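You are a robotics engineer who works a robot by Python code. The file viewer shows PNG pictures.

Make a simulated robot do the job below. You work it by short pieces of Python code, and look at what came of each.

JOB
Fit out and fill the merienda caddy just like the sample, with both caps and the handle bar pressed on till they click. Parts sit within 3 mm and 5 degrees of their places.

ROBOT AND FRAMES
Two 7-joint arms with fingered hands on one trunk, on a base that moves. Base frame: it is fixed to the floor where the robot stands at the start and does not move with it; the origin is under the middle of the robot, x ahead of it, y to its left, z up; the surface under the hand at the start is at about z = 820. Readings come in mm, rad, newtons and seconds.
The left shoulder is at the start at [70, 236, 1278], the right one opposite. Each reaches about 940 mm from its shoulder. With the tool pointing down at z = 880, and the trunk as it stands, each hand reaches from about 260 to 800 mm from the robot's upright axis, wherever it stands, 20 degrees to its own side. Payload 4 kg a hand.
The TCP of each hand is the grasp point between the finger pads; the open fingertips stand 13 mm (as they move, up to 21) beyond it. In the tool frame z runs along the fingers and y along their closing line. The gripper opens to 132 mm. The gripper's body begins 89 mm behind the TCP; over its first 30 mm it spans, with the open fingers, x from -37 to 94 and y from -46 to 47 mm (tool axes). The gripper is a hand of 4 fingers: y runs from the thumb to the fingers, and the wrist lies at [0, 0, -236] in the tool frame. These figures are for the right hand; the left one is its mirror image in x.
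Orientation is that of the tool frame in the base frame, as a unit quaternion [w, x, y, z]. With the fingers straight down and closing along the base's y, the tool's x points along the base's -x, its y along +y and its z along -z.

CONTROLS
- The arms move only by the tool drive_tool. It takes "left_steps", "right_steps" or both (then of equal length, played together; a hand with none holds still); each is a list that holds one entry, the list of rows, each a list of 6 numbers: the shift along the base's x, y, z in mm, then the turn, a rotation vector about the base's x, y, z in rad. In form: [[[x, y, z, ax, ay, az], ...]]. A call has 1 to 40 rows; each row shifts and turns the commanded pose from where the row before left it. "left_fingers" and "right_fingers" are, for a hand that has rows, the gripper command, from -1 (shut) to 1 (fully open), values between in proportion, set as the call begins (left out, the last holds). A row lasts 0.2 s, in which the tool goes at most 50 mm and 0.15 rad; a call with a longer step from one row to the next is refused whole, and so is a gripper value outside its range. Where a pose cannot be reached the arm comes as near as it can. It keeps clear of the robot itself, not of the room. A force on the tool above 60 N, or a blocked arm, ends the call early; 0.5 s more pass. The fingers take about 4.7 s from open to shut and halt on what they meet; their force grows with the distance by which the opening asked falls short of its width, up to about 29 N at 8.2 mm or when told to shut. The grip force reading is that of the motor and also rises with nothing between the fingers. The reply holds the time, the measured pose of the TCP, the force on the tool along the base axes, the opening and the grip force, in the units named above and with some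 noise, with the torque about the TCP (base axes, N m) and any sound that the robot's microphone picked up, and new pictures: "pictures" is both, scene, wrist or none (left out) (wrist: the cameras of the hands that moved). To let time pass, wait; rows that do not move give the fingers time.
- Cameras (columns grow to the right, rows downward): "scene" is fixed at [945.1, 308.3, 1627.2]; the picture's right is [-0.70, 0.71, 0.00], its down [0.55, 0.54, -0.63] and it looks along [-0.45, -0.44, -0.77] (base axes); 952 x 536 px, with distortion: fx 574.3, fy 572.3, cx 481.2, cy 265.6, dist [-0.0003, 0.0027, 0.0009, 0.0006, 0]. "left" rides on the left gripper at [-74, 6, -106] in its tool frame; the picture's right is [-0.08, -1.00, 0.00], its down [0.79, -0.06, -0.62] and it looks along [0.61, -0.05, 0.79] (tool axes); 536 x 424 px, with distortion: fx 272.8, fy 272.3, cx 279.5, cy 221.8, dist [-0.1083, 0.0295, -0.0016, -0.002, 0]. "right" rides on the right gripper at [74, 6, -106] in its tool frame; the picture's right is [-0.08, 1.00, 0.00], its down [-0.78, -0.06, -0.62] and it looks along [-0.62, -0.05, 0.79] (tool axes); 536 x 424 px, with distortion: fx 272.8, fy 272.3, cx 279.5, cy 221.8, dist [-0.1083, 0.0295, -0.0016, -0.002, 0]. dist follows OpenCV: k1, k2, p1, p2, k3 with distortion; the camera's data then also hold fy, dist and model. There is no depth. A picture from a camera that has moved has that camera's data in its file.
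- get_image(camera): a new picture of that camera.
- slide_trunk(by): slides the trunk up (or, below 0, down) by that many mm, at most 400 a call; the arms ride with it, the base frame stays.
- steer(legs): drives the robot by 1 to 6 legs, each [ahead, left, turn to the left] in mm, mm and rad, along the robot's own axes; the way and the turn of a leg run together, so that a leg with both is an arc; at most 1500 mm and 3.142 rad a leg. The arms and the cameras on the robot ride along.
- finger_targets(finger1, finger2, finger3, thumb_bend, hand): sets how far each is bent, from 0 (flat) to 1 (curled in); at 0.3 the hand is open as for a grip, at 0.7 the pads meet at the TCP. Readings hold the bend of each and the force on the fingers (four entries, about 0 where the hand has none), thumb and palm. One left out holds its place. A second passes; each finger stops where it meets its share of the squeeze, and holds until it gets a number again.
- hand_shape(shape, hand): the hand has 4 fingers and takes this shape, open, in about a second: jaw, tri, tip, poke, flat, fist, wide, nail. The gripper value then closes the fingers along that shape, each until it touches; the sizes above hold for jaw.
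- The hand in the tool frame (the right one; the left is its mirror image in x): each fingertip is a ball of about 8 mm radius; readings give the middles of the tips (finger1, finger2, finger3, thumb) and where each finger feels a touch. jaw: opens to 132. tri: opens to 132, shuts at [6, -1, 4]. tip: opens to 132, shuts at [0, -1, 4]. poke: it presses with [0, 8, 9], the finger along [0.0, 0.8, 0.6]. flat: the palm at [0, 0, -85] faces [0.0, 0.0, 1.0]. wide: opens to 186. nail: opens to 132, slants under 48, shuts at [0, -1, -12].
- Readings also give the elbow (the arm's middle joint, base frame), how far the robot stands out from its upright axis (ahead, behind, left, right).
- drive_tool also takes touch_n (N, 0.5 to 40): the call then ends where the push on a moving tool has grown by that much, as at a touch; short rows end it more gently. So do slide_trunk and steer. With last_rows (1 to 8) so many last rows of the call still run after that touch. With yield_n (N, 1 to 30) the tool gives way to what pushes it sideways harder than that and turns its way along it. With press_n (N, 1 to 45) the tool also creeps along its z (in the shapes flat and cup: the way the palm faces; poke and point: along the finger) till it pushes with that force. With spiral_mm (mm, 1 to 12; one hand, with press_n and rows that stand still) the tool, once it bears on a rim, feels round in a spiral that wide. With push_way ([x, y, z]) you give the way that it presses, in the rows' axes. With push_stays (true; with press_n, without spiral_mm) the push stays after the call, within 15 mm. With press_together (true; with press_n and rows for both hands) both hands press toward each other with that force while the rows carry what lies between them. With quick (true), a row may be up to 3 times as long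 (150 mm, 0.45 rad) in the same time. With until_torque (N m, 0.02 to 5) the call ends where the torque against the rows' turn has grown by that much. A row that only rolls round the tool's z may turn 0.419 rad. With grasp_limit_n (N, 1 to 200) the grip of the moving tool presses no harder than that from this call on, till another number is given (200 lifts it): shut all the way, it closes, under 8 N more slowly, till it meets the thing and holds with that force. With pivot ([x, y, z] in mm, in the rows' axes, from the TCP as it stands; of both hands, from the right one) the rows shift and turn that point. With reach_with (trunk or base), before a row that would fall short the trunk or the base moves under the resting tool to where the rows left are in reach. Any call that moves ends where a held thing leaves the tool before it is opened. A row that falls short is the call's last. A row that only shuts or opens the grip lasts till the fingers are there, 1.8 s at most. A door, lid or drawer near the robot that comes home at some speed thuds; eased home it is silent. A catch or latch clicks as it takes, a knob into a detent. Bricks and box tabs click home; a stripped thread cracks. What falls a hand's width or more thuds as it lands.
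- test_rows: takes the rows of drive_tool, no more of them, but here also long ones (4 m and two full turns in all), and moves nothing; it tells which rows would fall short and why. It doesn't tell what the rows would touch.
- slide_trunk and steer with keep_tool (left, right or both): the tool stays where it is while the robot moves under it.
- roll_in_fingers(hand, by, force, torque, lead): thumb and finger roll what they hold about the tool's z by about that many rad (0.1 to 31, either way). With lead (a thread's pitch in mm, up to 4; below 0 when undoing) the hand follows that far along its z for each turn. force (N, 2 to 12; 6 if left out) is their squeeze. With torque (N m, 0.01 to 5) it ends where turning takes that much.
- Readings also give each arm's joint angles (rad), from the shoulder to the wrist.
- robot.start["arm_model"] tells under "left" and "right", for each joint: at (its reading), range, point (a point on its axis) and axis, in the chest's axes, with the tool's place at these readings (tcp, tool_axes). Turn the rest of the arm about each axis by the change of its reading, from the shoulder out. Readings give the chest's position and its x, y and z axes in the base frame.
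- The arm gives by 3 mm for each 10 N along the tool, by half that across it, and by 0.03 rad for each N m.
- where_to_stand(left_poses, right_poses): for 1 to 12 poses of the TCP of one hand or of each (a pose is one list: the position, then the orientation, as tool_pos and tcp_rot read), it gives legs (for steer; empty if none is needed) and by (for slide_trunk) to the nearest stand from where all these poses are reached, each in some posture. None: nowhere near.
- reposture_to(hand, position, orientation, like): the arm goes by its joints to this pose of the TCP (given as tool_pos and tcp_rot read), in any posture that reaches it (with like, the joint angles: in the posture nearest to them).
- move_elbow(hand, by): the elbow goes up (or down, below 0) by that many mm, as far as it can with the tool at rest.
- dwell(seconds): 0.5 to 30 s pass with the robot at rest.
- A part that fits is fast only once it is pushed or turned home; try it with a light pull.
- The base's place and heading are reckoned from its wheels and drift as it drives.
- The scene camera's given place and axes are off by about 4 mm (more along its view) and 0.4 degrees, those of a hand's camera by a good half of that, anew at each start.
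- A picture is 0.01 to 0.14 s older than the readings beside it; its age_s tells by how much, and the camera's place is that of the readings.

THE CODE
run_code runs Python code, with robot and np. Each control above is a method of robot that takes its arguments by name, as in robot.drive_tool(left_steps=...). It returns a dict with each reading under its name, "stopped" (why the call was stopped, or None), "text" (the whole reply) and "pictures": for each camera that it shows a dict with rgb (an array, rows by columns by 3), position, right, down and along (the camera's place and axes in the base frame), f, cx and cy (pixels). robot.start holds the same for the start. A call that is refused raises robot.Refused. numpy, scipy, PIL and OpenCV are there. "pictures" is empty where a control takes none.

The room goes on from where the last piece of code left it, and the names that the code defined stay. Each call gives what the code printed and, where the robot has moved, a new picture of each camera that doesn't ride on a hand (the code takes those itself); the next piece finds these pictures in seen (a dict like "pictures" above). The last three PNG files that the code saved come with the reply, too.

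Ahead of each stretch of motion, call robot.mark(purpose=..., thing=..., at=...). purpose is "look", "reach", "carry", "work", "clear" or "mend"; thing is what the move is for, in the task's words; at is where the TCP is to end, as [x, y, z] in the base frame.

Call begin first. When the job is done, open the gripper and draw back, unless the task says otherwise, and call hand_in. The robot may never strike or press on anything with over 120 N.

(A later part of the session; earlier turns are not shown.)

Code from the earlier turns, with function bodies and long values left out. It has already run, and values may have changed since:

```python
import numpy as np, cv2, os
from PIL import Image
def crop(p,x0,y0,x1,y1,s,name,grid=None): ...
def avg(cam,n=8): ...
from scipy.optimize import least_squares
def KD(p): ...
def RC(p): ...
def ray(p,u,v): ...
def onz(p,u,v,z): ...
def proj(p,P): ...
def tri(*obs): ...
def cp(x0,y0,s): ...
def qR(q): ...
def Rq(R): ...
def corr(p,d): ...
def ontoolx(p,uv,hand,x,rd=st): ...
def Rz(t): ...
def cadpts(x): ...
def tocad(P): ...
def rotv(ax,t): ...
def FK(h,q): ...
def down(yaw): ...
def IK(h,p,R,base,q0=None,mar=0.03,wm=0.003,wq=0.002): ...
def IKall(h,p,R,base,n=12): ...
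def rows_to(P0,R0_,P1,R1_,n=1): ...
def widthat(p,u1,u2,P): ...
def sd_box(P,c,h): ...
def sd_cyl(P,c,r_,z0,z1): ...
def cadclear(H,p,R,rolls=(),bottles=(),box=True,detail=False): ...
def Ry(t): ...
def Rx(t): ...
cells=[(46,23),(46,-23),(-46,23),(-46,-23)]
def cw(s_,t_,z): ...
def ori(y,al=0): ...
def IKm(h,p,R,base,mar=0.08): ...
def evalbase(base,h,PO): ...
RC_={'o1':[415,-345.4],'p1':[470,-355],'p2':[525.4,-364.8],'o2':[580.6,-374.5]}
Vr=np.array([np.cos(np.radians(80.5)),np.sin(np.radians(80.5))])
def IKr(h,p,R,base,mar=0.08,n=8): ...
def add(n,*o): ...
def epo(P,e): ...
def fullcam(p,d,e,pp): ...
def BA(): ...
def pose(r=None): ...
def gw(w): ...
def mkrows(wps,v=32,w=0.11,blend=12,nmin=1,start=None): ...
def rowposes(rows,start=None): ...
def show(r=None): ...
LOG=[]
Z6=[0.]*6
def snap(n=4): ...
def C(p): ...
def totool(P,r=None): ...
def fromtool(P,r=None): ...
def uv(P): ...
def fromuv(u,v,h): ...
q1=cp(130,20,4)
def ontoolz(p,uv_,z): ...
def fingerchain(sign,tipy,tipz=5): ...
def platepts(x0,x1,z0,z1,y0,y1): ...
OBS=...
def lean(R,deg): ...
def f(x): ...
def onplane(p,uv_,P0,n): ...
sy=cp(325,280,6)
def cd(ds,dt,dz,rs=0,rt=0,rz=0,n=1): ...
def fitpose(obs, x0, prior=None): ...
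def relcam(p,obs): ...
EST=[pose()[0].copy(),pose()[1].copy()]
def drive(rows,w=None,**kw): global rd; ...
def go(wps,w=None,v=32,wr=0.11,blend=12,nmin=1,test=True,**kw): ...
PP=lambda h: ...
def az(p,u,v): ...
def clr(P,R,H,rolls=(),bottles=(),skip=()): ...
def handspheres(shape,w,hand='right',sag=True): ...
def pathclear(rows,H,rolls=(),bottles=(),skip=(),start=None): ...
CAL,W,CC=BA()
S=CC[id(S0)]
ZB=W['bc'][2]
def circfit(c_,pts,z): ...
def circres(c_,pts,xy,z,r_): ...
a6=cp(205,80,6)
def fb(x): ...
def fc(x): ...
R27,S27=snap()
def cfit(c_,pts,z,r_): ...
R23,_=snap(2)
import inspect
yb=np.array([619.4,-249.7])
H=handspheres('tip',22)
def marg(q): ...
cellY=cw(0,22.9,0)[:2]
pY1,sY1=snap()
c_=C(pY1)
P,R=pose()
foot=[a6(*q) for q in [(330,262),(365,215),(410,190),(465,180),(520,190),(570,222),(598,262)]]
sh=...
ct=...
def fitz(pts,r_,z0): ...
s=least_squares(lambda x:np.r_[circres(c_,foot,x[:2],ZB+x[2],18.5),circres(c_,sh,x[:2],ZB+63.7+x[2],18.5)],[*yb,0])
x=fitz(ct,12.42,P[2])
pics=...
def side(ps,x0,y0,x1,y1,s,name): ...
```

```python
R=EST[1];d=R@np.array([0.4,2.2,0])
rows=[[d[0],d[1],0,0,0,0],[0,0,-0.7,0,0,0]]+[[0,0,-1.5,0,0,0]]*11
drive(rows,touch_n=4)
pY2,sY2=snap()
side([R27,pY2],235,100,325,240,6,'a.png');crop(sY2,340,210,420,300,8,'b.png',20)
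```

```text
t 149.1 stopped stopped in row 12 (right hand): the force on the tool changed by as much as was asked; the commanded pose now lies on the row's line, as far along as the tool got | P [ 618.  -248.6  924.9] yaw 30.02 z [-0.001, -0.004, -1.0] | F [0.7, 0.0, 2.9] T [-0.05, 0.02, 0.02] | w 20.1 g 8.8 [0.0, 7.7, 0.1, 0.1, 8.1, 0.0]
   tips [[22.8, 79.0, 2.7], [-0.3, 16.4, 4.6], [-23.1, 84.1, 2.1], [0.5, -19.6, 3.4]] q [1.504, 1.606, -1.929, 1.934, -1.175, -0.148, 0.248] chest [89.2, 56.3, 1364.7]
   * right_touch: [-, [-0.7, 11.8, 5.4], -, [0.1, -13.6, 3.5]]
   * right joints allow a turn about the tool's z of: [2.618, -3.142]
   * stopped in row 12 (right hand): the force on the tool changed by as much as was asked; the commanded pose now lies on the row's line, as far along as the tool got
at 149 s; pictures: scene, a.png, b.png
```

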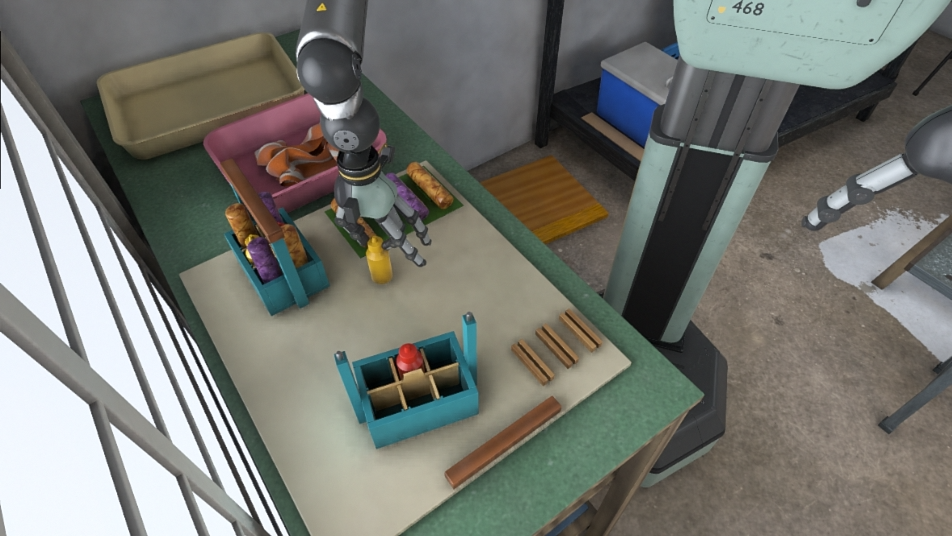

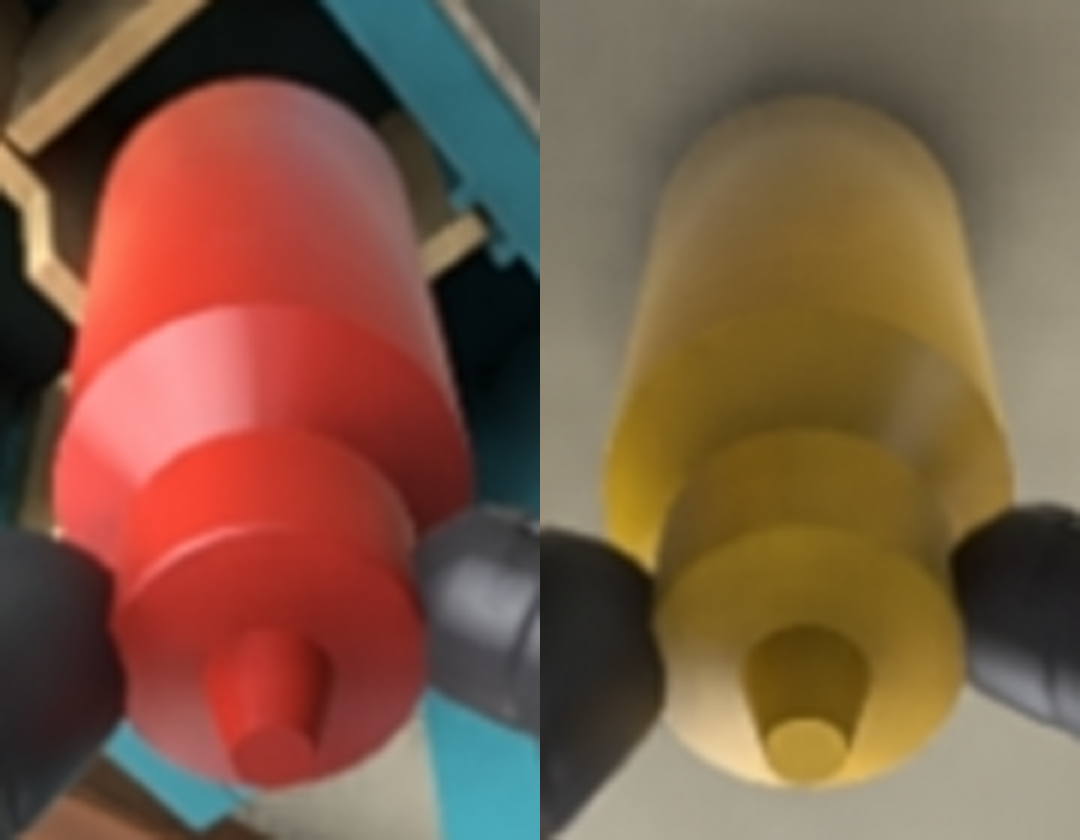

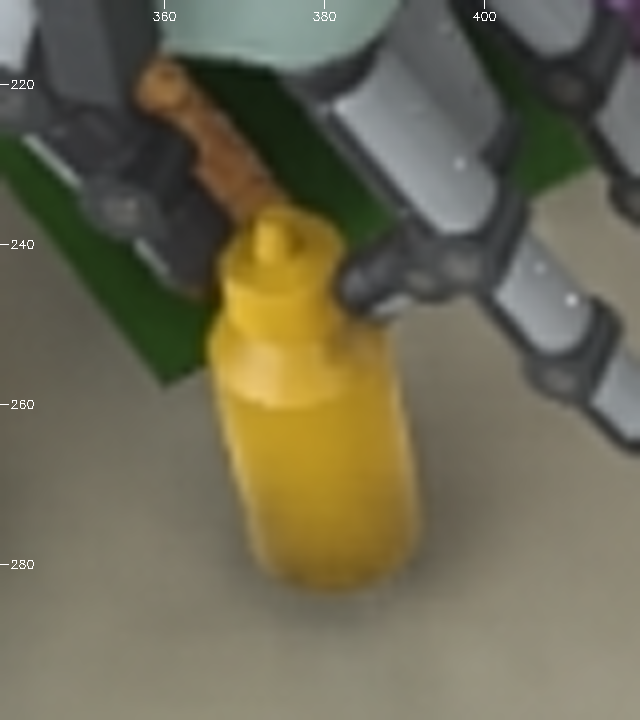

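```python
for r_ in LOG[-22:]:
    if 112<r_['clock']<124: print(r_['clock'],r_['right_tool_pos'],r_['right_wrist_force'],r_['right_grasp_force'],'snap' in r_['text'],(r_['stopped'] or '')[:20])
robot.mark(purpose='work',thing='yellow cap',at=[618.5,-248.5,float(ZB+85)])
drive([Z6]+[[0,0,-1,0,0,0]]*10,grasp_limit_n=18,touch_n=16)
pY3,sY3=snap()
side([R27,pY3],235,100,325,240,6,'a.png');crop(sY3,340,210,420,300,8,'b.png',20)
```

```text
112.7 [730.7, -159.7, 936.7] [0.6, -0.3, 0.7] 7.6 False 
115.3 [730.2, -160.4, 923.6] [0.5, 0.1, 1.8] 8.2 False stopped in row 11 (r
117.5 [732.0, -160.2, 921.6] [1.0, 0.2, 9.1] 17.7 False 
118.3 [731.9, -159.5, 919.5] [0.7, 0.0, 9.9] 18.4 True 
119.8 [730.3, -161.2, 929.7] [0.7, -0.7, 0.6] 10.9 False 
122.8 [723.7, -47.3, 1005.8] [-0.7, 0.1, -0.9] 10.6 False 
t 151.4 stopped None | P [ 617.8 -247.7  919.5] yaw 30.02 z [-0.001, -0.002, -1.0] | F [1.1, 0.0, 10.4] T [0.02, 0.02, 0.0] | w 21.3 g 18.1 [0.1, 19.2, 0.1, 0.1, 18.9, 0.0]
   tips [[22.7, 77.0, 3.4], [0.0, 15.7, 3.5], [-23.6, 77.9, 3.6], [-0.9, -18.9, 2.6]] q [1.492, 1.595, -1.934, 1.922, -1.154, -0.15, 0.243] chest [87.9, 56.2, 1364.6]
   * right_touch: [-, [0.9, 12.4, 3.4], -, [0.0, -12.8, 1.4]]
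   * right joints allow a turn about the tool's z of: [2.618, -3.142]
   * heard: snap
at 151 s; pictures: scene, a.png, b.png
```

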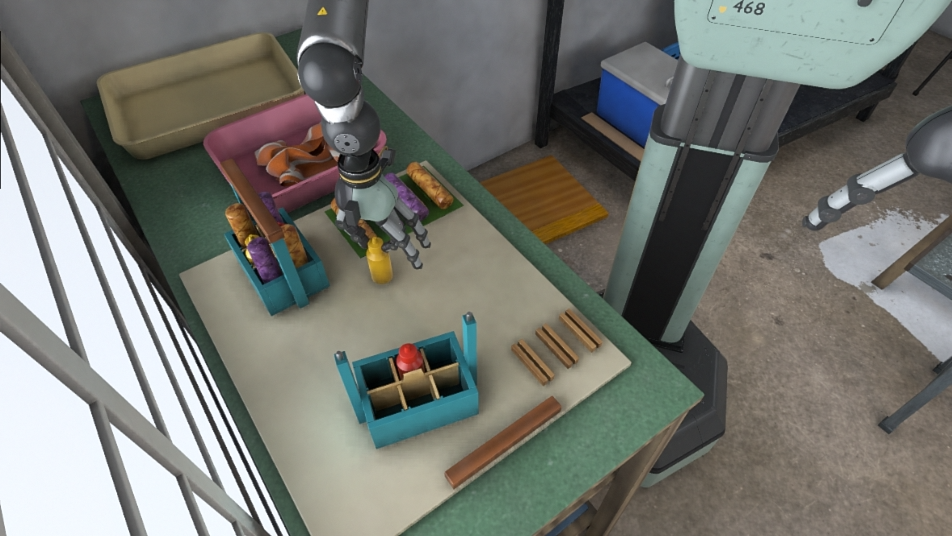

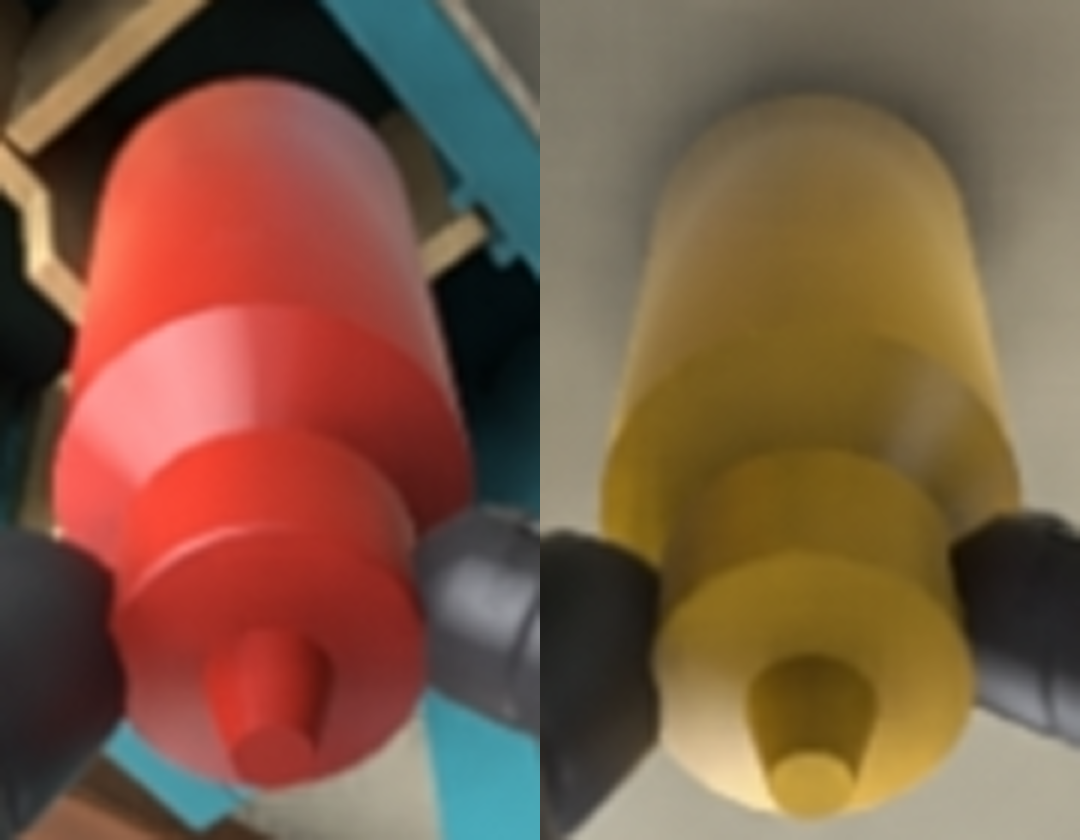

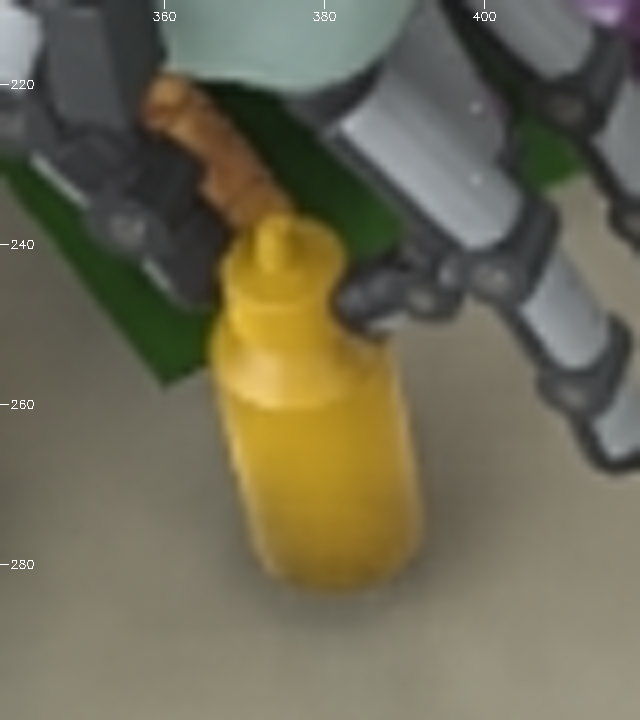

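```python
drive([[0,0,2,0,0,0],[0,0,3,0,0,0],[0,0,4,0,0,0],[0,0,5,0,0,0]],grasp_limit_n=11)
pY4,sY4=snap()
side([R27,pY4],235,100,325,240,6,'a.png');crop(sY4,340,210,420,300,8,'b.png',20)
```

```text
t 152.5 stopped None | P [ 618.  -249.5  929. ] yaw 30.02 z [-0.005, -0.005, -1.0] | F [0.1, 0.5, 0.0] T [0.03, 0.0, -0.02] | w 20.1 g 10.8 [0.0, 10.6, 0.0, 0.0, 10.8, 0.0]
   tips [[22.7, 77.0, 3.4], [0.4, 17.8, 3.9], [-23.6, 77.9, 3.6], [0.0, -19.5, 3.7]] q [1.501, 1.611, -1.913, 1.941, -1.187, -0.145, 0.25] chest [88.4, 56.3, 1365.5]
   * right_touch: [-, [0.3, 11.9, 3.5], -, [-0.1, -13.1, 3.2]]
   * right joints allow a turn about the tool's z of: [2.618, -3.142]
at 153 s; pictures: scene, a.png, b.png
```

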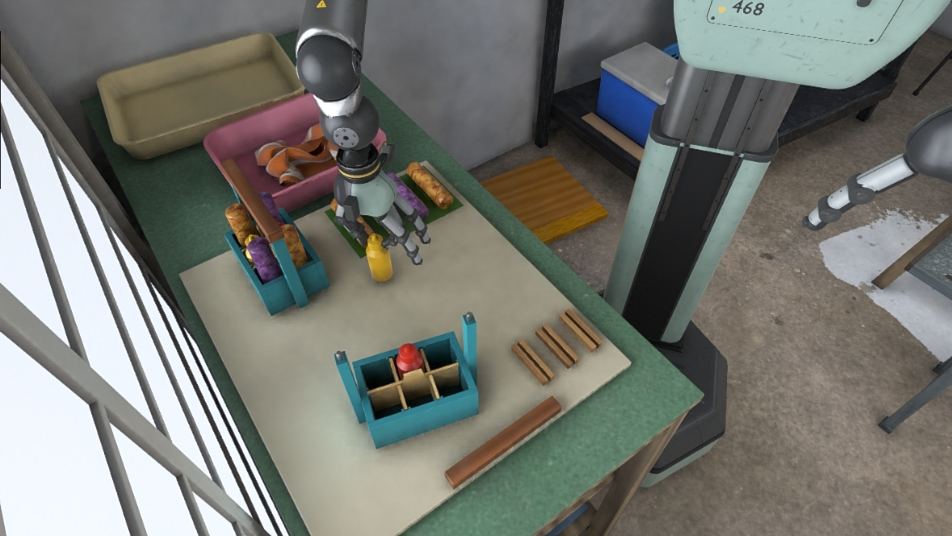

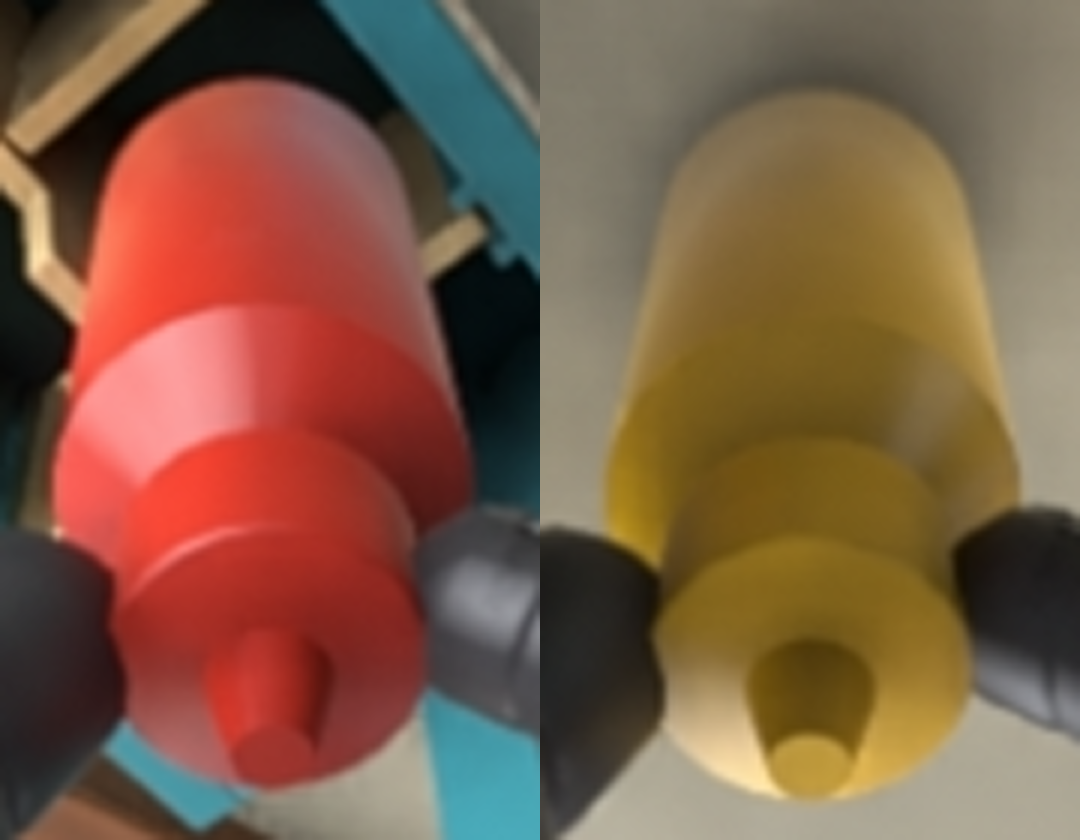

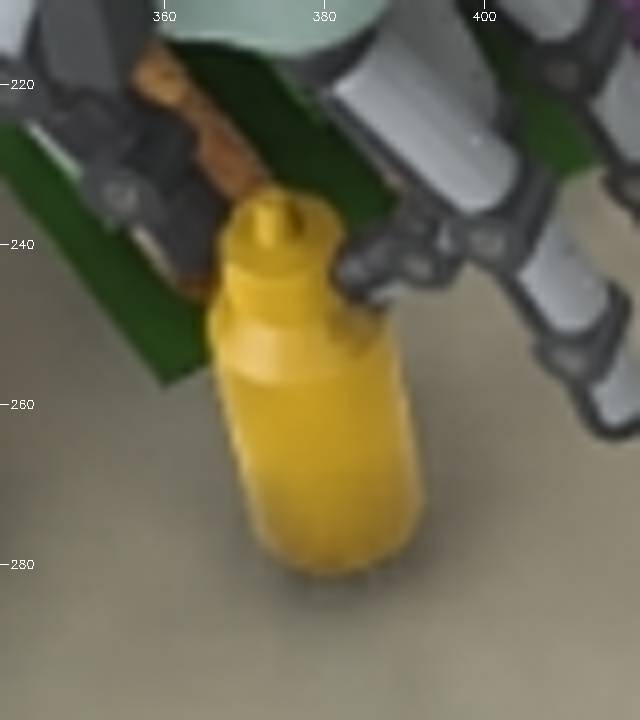

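```python
OBS.pop('yb',None)
robot.mark(purpose='carry',thing='yellow bottle',at=[float(cellY[0]),float(cellY[1]),float(ZB+98)])
rd=robot.slide_trunk(by=88);show();EST[:]=pose()
HB=np.r_[H,[[0,0,z,18.5] for z in (30,45,60,69)],[[14*np.cos(a),14*np.sin(a),83,4.5] for a in np.arange(0,6.28,0.5)]]
wps=[(cw(-15,-70,214),ori(30)),(cw(0,22.9,214),ori(30)),(cw(0,22.9,180),ori(30))]
rows=mkrows(wps,30,0.11,8,start=tuple(EST))
print(len(rows),pathclear(rows,H,bottles=[(0,-23)]),pathclear(rows,HB,bottles=[(0,-23)]))
assert min(pathclear(rows,HB,bottles=[(0,-23)]).values())>7
go(wps,v=30,blend=8)
pY5,sY5=snap()
crop(pY5,130,20,400,300,4,'a.png');crop(sY5,325,280,495,460,6,'b.png')
```

```text
t 154.4 stopped None | P [ 617.  -249.3 1016.1] yaw 30.02 z [-0.005, -0.005, -1.0] | F [-0.5, 1.0, -1.5] T [-0.02, 0.01, -0.01] | w 20.1 g 11.3 [0.1, 10.7, 0.0, 0.0, 10.8, 0.0]
   tips [[22.7, 77.0, 3.4], [0.4, 17.8, 3.9], [-23.6, 77.9, 3.6], [0.0, -19.5, 3.7]] q [1.497, 1.611, -1.911, 1.941, -1.185, -0.147, 0.25] chest [88.7, 56.2, 1452.3]
   * right_touch: [-, [0.2, 12.1, 3.6], -, [0.5, -13.2, 3.1]]
13 {'post-1': 18.8} {'box': 23.5, 'post-1': 18.8, 'bot(0, -23)': 14.7, 'tab': 11.2}
t 157.4 stopped None | P [ 745.5   -7.4 1015.4] yaw 30.02 z [0.002, 0.001, -1.0] | F [-0.4, -0.3, 0.0] T [-0.03, -0.01, 0.0] | w 20.0 g 10.7 [0.0, 10.6, 0.0, 0.0, 10.7, 0.1]
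   tips [[22.7, 77.0, 3.4], [0.4, 17.8, 3.9], [-23.6, 77.9, 3.6], [0.0, -19.5, 3.7]] q [1.489, 0.862, -1.834, 1.449, -1.237, -0.017, 0.539] chest [91.0, 56.9, 1451.7]
   * right_touch: [-, [0.8, 12.5, 3.4], -, [-0.1, -13.3, 3.5]]
   * right joints allow a turn about the tool's z of: [2.443, -3.665]
at 158 s; pictures: scene, a.png, b.png
```

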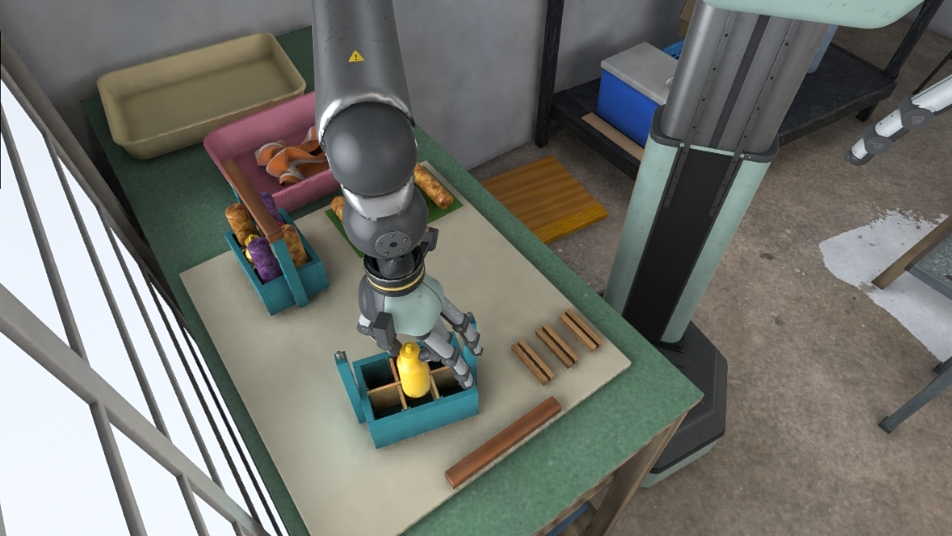

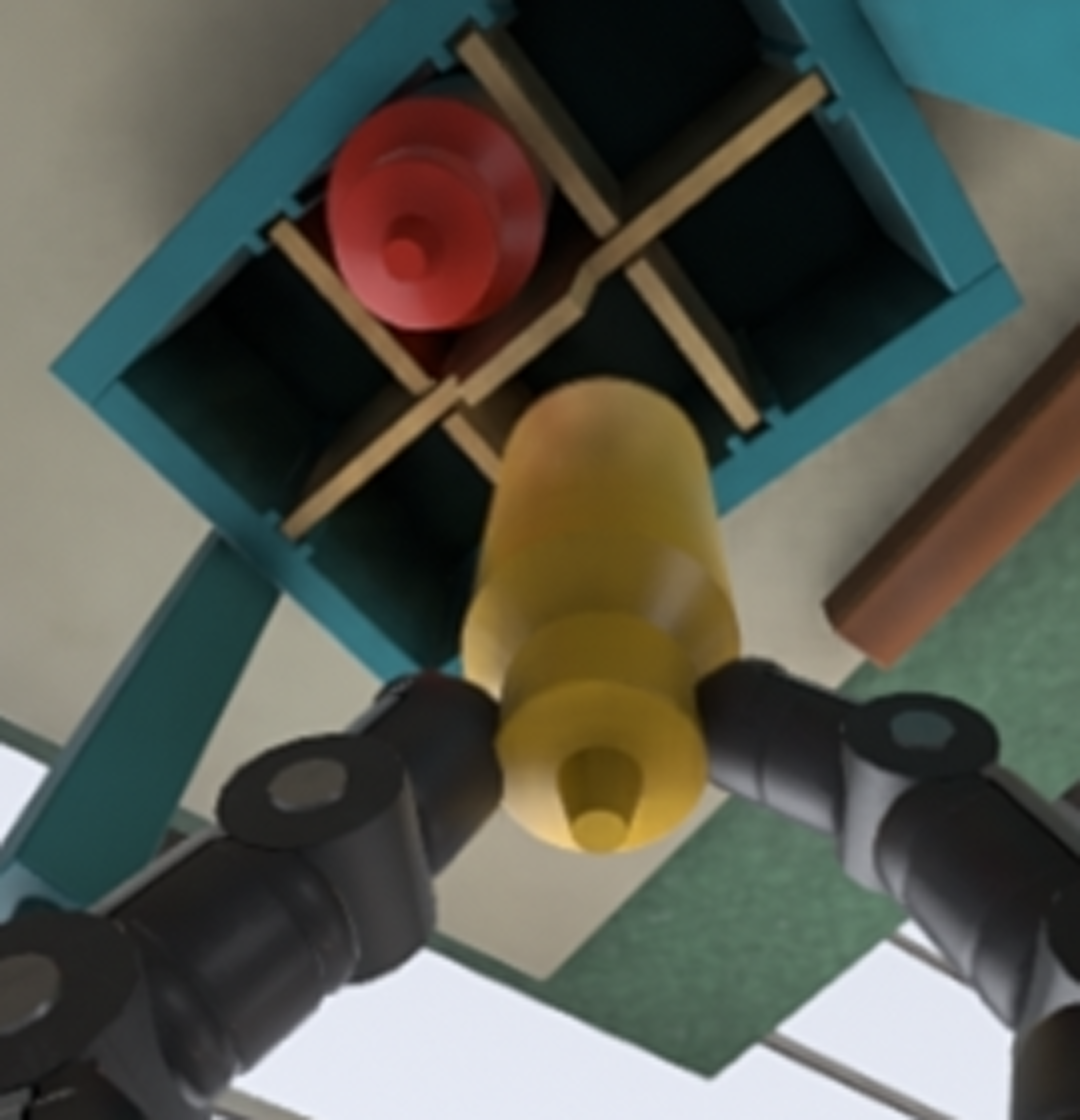

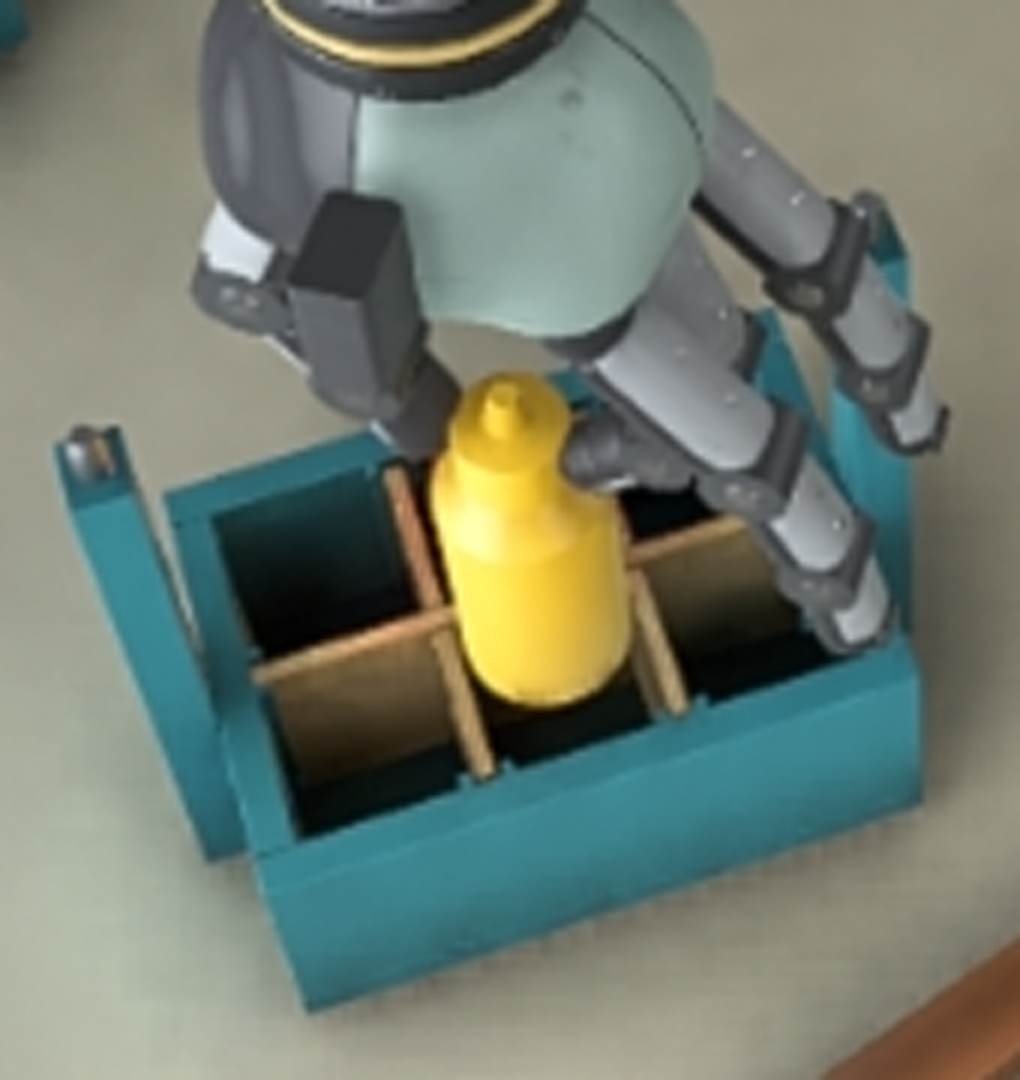

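```python
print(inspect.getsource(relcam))
print({k:np.round(tocad(v),1).tolist() for k,v in W.items() if k.startswith('c')})
c_=relcam(pY5,[(W['c+-'],q1(50,372)),(W['ci+-'],q1(120,380)),(W['c-+'],q1(1023,306)),(W['ci-+'],q1(950,294))])
foot=[q1(*q) for q in [(512,435),(535,402),(568,383),(605,376),(645,385),(678,405),(700,436)]]
sh=[q1(*q) for q in [(461,645),(470,605),(500,566),(545,540),(600,531),(660,541),(705,570),(732,608),(741,648),(468,680)]]
for z in (91,93,95): print(z,cfit(c_,foot,ZB+z,18.5),cfit(c_,sh,ZB+z+63.7,18.5),circfit(c_,sh,ZB+z+63.7)[2])
for nm,q in (('d- +t',(750,428)),('d- -t',(467,38)),('d+ -t',(279,226)),('L -s',(823,85)),('L +s',(290,533))): print(nm,tocad(onz(c_,*q1(*q),ZB+66)))
print('red',cfit(c_,[q1(*q) for q in [(328,205),(350,138),(400,103),(440,97),(500,118),(538,165),(546,210),(525,265)]],ZB+10+63.7,18.5))
sf=[sy(*q) for q in [(470,660),(490,690),(540,708),(590,695),(622,665),(630,630)]]
for z in (91,93,95): print('scene',z,cfit(S,sf,ZB+z,18.5))
print(tocad(EST[0]))
```

```text
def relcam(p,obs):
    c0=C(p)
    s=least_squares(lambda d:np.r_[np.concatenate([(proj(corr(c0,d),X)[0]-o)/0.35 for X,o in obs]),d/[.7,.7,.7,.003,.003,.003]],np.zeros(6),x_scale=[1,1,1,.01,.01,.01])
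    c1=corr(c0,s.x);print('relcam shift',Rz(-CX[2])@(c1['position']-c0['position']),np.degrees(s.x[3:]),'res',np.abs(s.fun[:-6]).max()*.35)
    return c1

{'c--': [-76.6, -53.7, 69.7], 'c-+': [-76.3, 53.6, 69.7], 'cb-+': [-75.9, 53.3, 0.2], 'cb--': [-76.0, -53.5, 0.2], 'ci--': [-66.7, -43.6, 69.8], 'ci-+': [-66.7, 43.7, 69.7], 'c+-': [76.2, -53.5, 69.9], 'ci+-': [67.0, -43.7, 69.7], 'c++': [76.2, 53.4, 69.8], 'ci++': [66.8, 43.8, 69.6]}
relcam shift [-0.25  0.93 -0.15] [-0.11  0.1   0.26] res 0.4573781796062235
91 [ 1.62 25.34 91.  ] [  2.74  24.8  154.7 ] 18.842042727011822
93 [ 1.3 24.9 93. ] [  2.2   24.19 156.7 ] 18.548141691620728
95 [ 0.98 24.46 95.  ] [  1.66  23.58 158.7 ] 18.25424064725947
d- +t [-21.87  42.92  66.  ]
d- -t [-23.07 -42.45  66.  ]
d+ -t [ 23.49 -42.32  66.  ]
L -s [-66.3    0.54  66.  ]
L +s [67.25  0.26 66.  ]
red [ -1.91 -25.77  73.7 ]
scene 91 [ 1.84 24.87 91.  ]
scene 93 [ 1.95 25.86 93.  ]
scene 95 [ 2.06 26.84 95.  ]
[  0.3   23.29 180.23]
at 158 s; pictures: none, as the robot has not moved
```

```python
crop(sY4,380,330,440,390,14,'a.png');crop(pY5,190,20,300,130,9,'b.png')
```

```text
at 158 s; pictures: a.png, b.png
```

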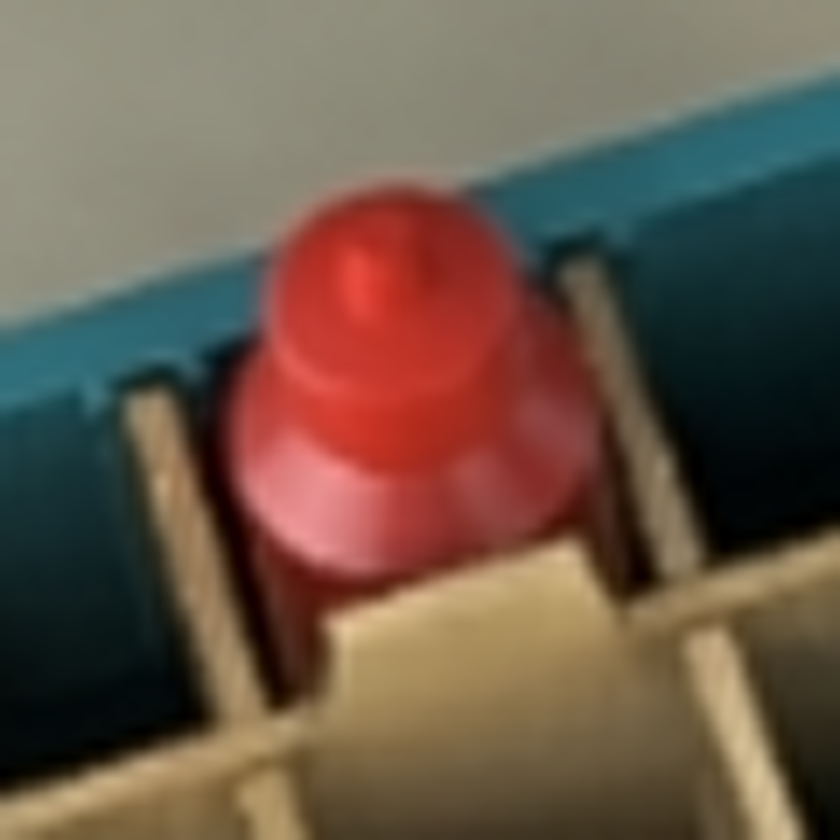

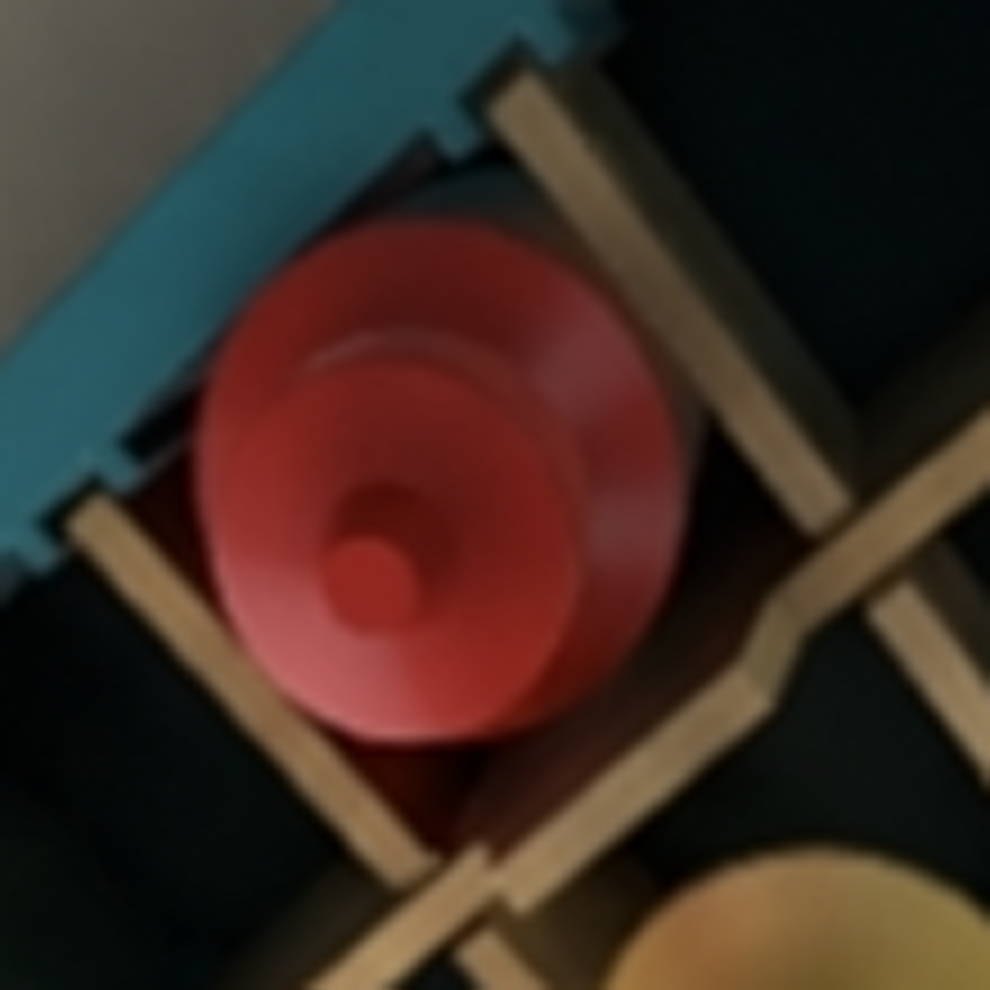

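```python
b9=cp(190,20,9);s14=cp(380,330,14)
shh=[b9(*q) for q in [(195,450),(222,345),(290,262),(360,226),(430,216),(520,240),(605,305),(660,390),(680,480),(668,585),(625,665),(560,720)]]
shs=[s14(*q) for q in [(222,440),(235,495),(280,545),(360,575),(545,520),(590,470),(598,420),(580,350),(240,370)]]
cth=[b9(*q) for q in [(208,550),(300,385),(390,358),(480,390),(555,475),(578,570),(550,665),(485,728),(400,746),(320,722),(245,655)]]
cts=[s14(*q) for q in [(265,300),(300,220),(390,182),(470,205),(518,280),(490,355),(385,402),(300,375)]]
for nm,a,b,z in (('sh',shh,shs,73.7),('cap',cth,cts,97)):
    s=least_squares(lambda x:np.r_[circres(c_,a,x[:2],x[2],x[3]),circres(S,b,x[:2],x[2],x[3])],[*cw(0,-23,z),15]);print(nm,tocad(s.x[:3]),s.x[3],np.abs(s.fun).max())
print(tocad(onz(c_,*b9(372,585),ZB+109)))
```

```text
sh [ -0.91 -25.38  75.82] 18.920449785960542 0.630439722191177
cap [ -1.1  -25.24 100.87] 12.549089730585816 0.25808095428264366
[ -0.77 -25.47 109.  ]
at 158 s; pictures: none, as the robot has not moved
```

```python
rows=cd(-1.0,-1.6,-2)+cd(0,0,-60,n=12)+cd(0,0,-12,n=3)+cd(0,0,-12,n=6)
print(pathclear(rows,H,bottles=[(-1,-25)]))
drive(rows,touch_n=4)
print(tocad(pose()[0]))
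pY6,sY6=snap()
crop(pY6,130,20,400,300,4,'a.png');crop(sY6,325,280,495,460,6,'b.png')
```

```text
{'box': 12.1, 'post-1': 21.0, 'post1': 25.7, 'bot(-1, -25)': 17.8, 'tab': 3.6}
t 162.5 stopped stopped in row 22 (right hand): the force on the tool changed by as much as was asked; the commanded pose now lies on the row's line, as far along as the tool got | P [743.5  -8.7 932.5] yaw 30.02 z [0.002, 0.001, -1.0] | F [-0.1, -0.1, 1.8] T [0.01, 0.01, 0.04] | w 19.4 g 11.0 [0.0, 10.0, 0.1, 0.0, 10.4, 0.1]
   tips [[22.7, 77.0, 3.4], [0.4, 17.8, 3.9], [-23.6, 77.9, 3.6], [0.1, -18.6, 2.6]] q [1.344, 0.789, -1.878, 1.306, -1.073, -0.04, 0.482] chest [89.6, 57.9, 1452.5]
   * right_touch: [-, [-0.6, 12.2, 4.0], -, [-0.1, -11.9, 2.0]]
   * right joints allow a turn about the tool's z of: [2.793, -3.665]
   * stopped in row 22 (right hand): the force on the tool changed by as much as was asked; the commanded pose now lies on the row's line, as far along as the tool got
[-0.23 22.17 97.88]
at 162 s; pictures: scene, a.png, b.png
```

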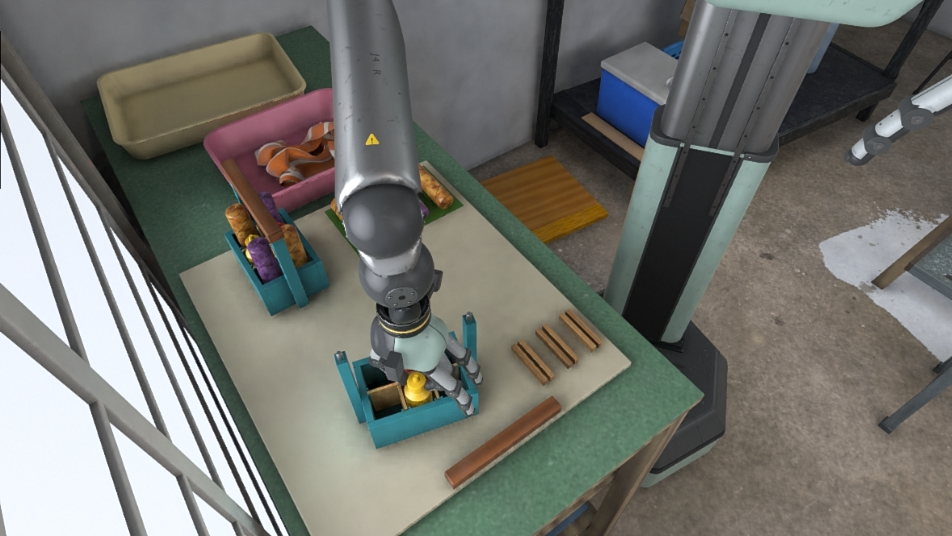

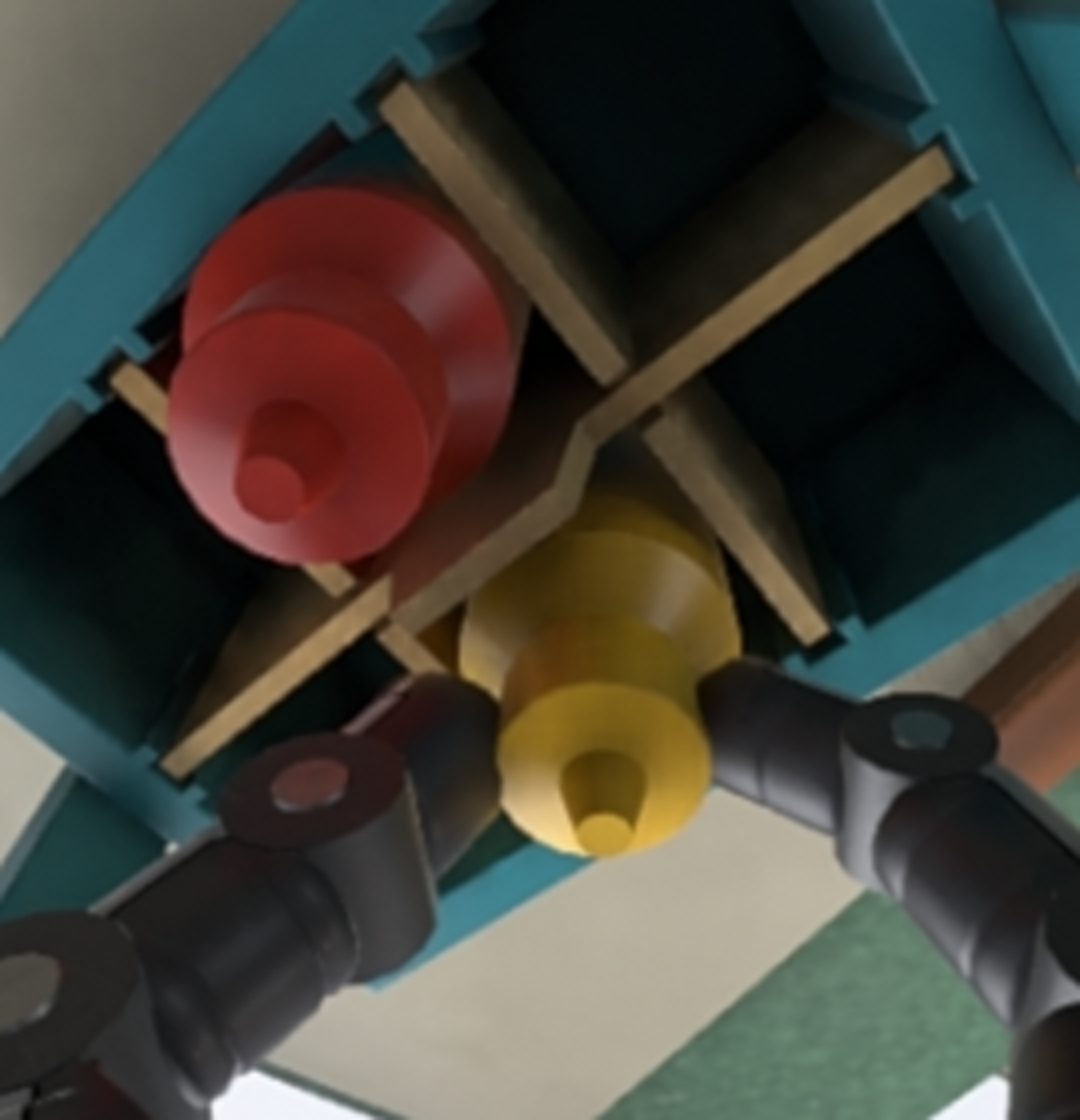

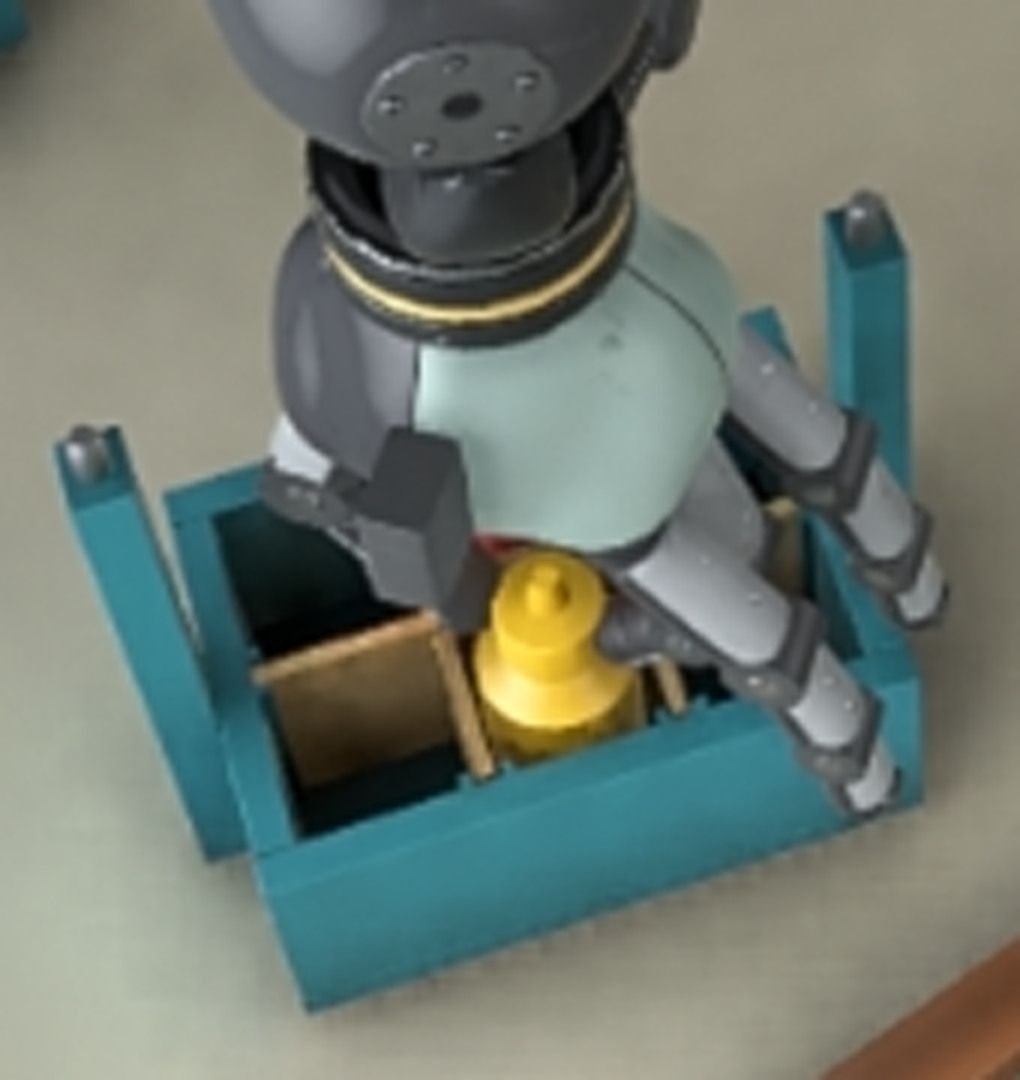

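```python
print(RC_,Vr,cells)
print(np.round(handspheres('tip',38,sag=False),1).tolist())
crop(sY6,300,140,480,280,6,'a.png',20)
Image.fromarray(cv2.resize(pY1['rgb'],None,fx=2,fy=2,interpolation=cv2.INTER_CUBIC)).save('b.png')
```

```text
{'o1': [415, -345.4], 'p1': [470, -355], 'p2': [525.4, -364.8], 'o2': [580.6, -374.5]} [0.17 0.99] [(46, 23), (46, -23), (-46, 23), (-46, -23)]
[[0.0, -31.0, -92.0, 11.0], [0.0, -35.2, -82.5, 11.0], [0.0, -39.5, -73.0, 11.0], [0.0, -43.7, -63.5, 11.0], [0.0, -48.0, -54.1, 11.0], [0.0, -52.2, -44.6, 11.0], [0.0, -52.2, -44.6, 10.0], [0.0, -49.0, -38.6, 10.0], [0.0, -45.8, -32.5, 10.0], [0.0, -42.5, -26.5, 10.0], [0.0, -39.3, -20.5, 10.0], [0.0, -36.1, -14.5, 10.0], [0.0, -36.1, -14.5, 8.7], [0.0, -34.7, -10.8, 8.7], [0.0, -33.2, -7.1, 8.7], [0.0, -31.8, -3.4, 8.7], [0.0, -30.4, 0.3, 8.7], [0.0, -29.0, 4.0, 8.7], [0.0, 31.0, -92.0, 11.0], [0.0, 34.7, -82.7, 11.0], [0.0, 38.5, -73.4, 11.0], [0.0, 42.2, -64.1, 11.0], [0.0, 46.0, -54.8, 11.0], [0.0, 49.7, -45.5, 11.0], [0.0, 49.7, -45.5, 10.0], [0.0, 48.0, -39.1, 10.0], [0.0, 46.3, -32.8, 10.0], [0.0, 44.6, -26.4, 10.0], [0.0, 42.8, -20.1, 10.0], [0.0, 41.1, -13.7, 10.0], [0.0, 41.1, -13.7, 8.7], [0.0, 38.3, -10.0, 8.7], [0.0, 35.5, -6.2, 8.7], [0.0, 32.6, -2.5, 8.7], [0.0, 29.8, 1.3, 8.7], [0.0, 27.0, 5.0, 8.7], [23.0, 31.0, -92.0, 11.0], [23.0, 37.3, -84.5, 11.0], [23.0, 43.7, -76.9, 11.0], [23.0, 50.0, -69.4, 11.0], [23.0, 56.4, -61.8, 11.0], [23.0, 62.7, -54.3, 11.0], [23.0, 62.7, -54.3, 10.0], [23.0, 67.2, -49.0, 10.0], [23.0, 71.6, -43.8, 10.0], [23.0, 76.0, -38.5, 10.0], [23.0, 80.4, -33.3, 10.0], [23.0, 84.8, -28.0, 10.0], [23.0, 84.8, -28.0, 8.7], [23.0, 87.9, -24.4, 8.7], [23.0, 90.9, -20.8, 8.7], [23.0, 93.9, -17.2, 8.7], [23.0, 97.0, -13.6, 8.7], [23.0, 100.0, -10.0, 8.7], [-23.0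, 31.0, -92.0, 11.0], [-23.0, 37.3, -84.5, 11.0], [-23.0, 43.7, -76.9, 11.0], [-23.0, 50.0, -69.4, 11.0], [-23.0, 56.4, -61.8, 11.0], [-23.0, 62.7, -54.3, 11.0], [-23.0, 62.7, -54.3, 10.0], [-23.0, 67.2, -49.0, 10.0], [-23.0, 71.6, -43.8, 10.0], [-23.0, 76.0, -38.5, 10.0], [-23.0, 80.4, -33.3, 10.0], [-23.0, 84.8, -28.0, 10.0], [-23.0, 84.8, -28.0, 8.7], [-23.0, 87.9, -24.4, 8.7], [-23.0, 90.9, -20.8, 8.7], [-23.0, 93.9, -17.2, 8.7], [-23.0, 97.0, -13.6, 8.7], [-23.0, 100.0, -10.0, 8.7], [-25.0, -31.0, -104.0, 16.0], [-25.0, -31.0, -123.0, 16.0], [-25.0, -31.0, -145.0, 16.0], [-25.0, -10.0, -104.0, 16.0], [-25.0, -10.0, -123.0, 16.0], [-25.0, -10.0, -145.0, 16.0], [-25.0, 10.0, -104.0, 16.0], [-25.0, 10.0, -123.0, 16.0], [-25.0, 10.0, -145.0, 16.0], [-25.0, 31.0, -104.0, 16.0], [-25.0, 31.0, -123.0, 16.0], [-25.0, 31.0, -145.0, 16.0], [0.0, -31.0, -104.0, 16.0], [0.0, -31.0, -123.0, 16.0], [0.0, -31.0, -145.0, 16.0], [0.0, -10.0, -104.0, 16.0], [0.0, -10.0, -123.0, 16.0], [0.0, -10.0, -145.0, 16.0], [0.0, 10.0, -104.0, 16.0], [0.0, 10.0, -123.0, 16.0], [0.0, 10.0, -145.0, 16.0], [0.0, 31.0, -104.0, 16.0], [0.0, 31.0, -123.0, 16.0], [0.0, 31.0, -145.0, 16.0], [25.0, -31.0, -104.0, 16.0], [25.0, -31.0, -123.0, 16.0], [25.0, -31.0, -145.0, 16.0], [25.0, -10.0, -104.0, 16.0], [25.0, -10.0, -123.0, 16.0], [25.0, -10.0, -145.0, 16.0], [25.0, 10.0, -104.0, 16.0], [25.0, 10.0, -123.0, 16.0], [25.0, 10.0, -145.0, 16.0], [25.0, 31.0, -104.0, 16.0], [25.0, 31.0, -123.0, 16.0], [25.0, 31.0, -145.0, 16.0], [0.0, 0.0, -170.0, 42.0], [0.0, 0.0, -200.0, 42.0], [0.0, 0.0, -236.0, 42.0], [76.0, 6.0, -108.0, 21.0], [52.0, 6.0, -115.0, 13.0], [-38.0, 0.0, -130.0, 14.0], [-38.0, 0.0, -148.0, 14.0], [-47.0, 0.0, -108.0, 15.0], [-47.0, 0.0, -130.0, 15.0]]
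at 162 s; pictures: a.png, b.png
```

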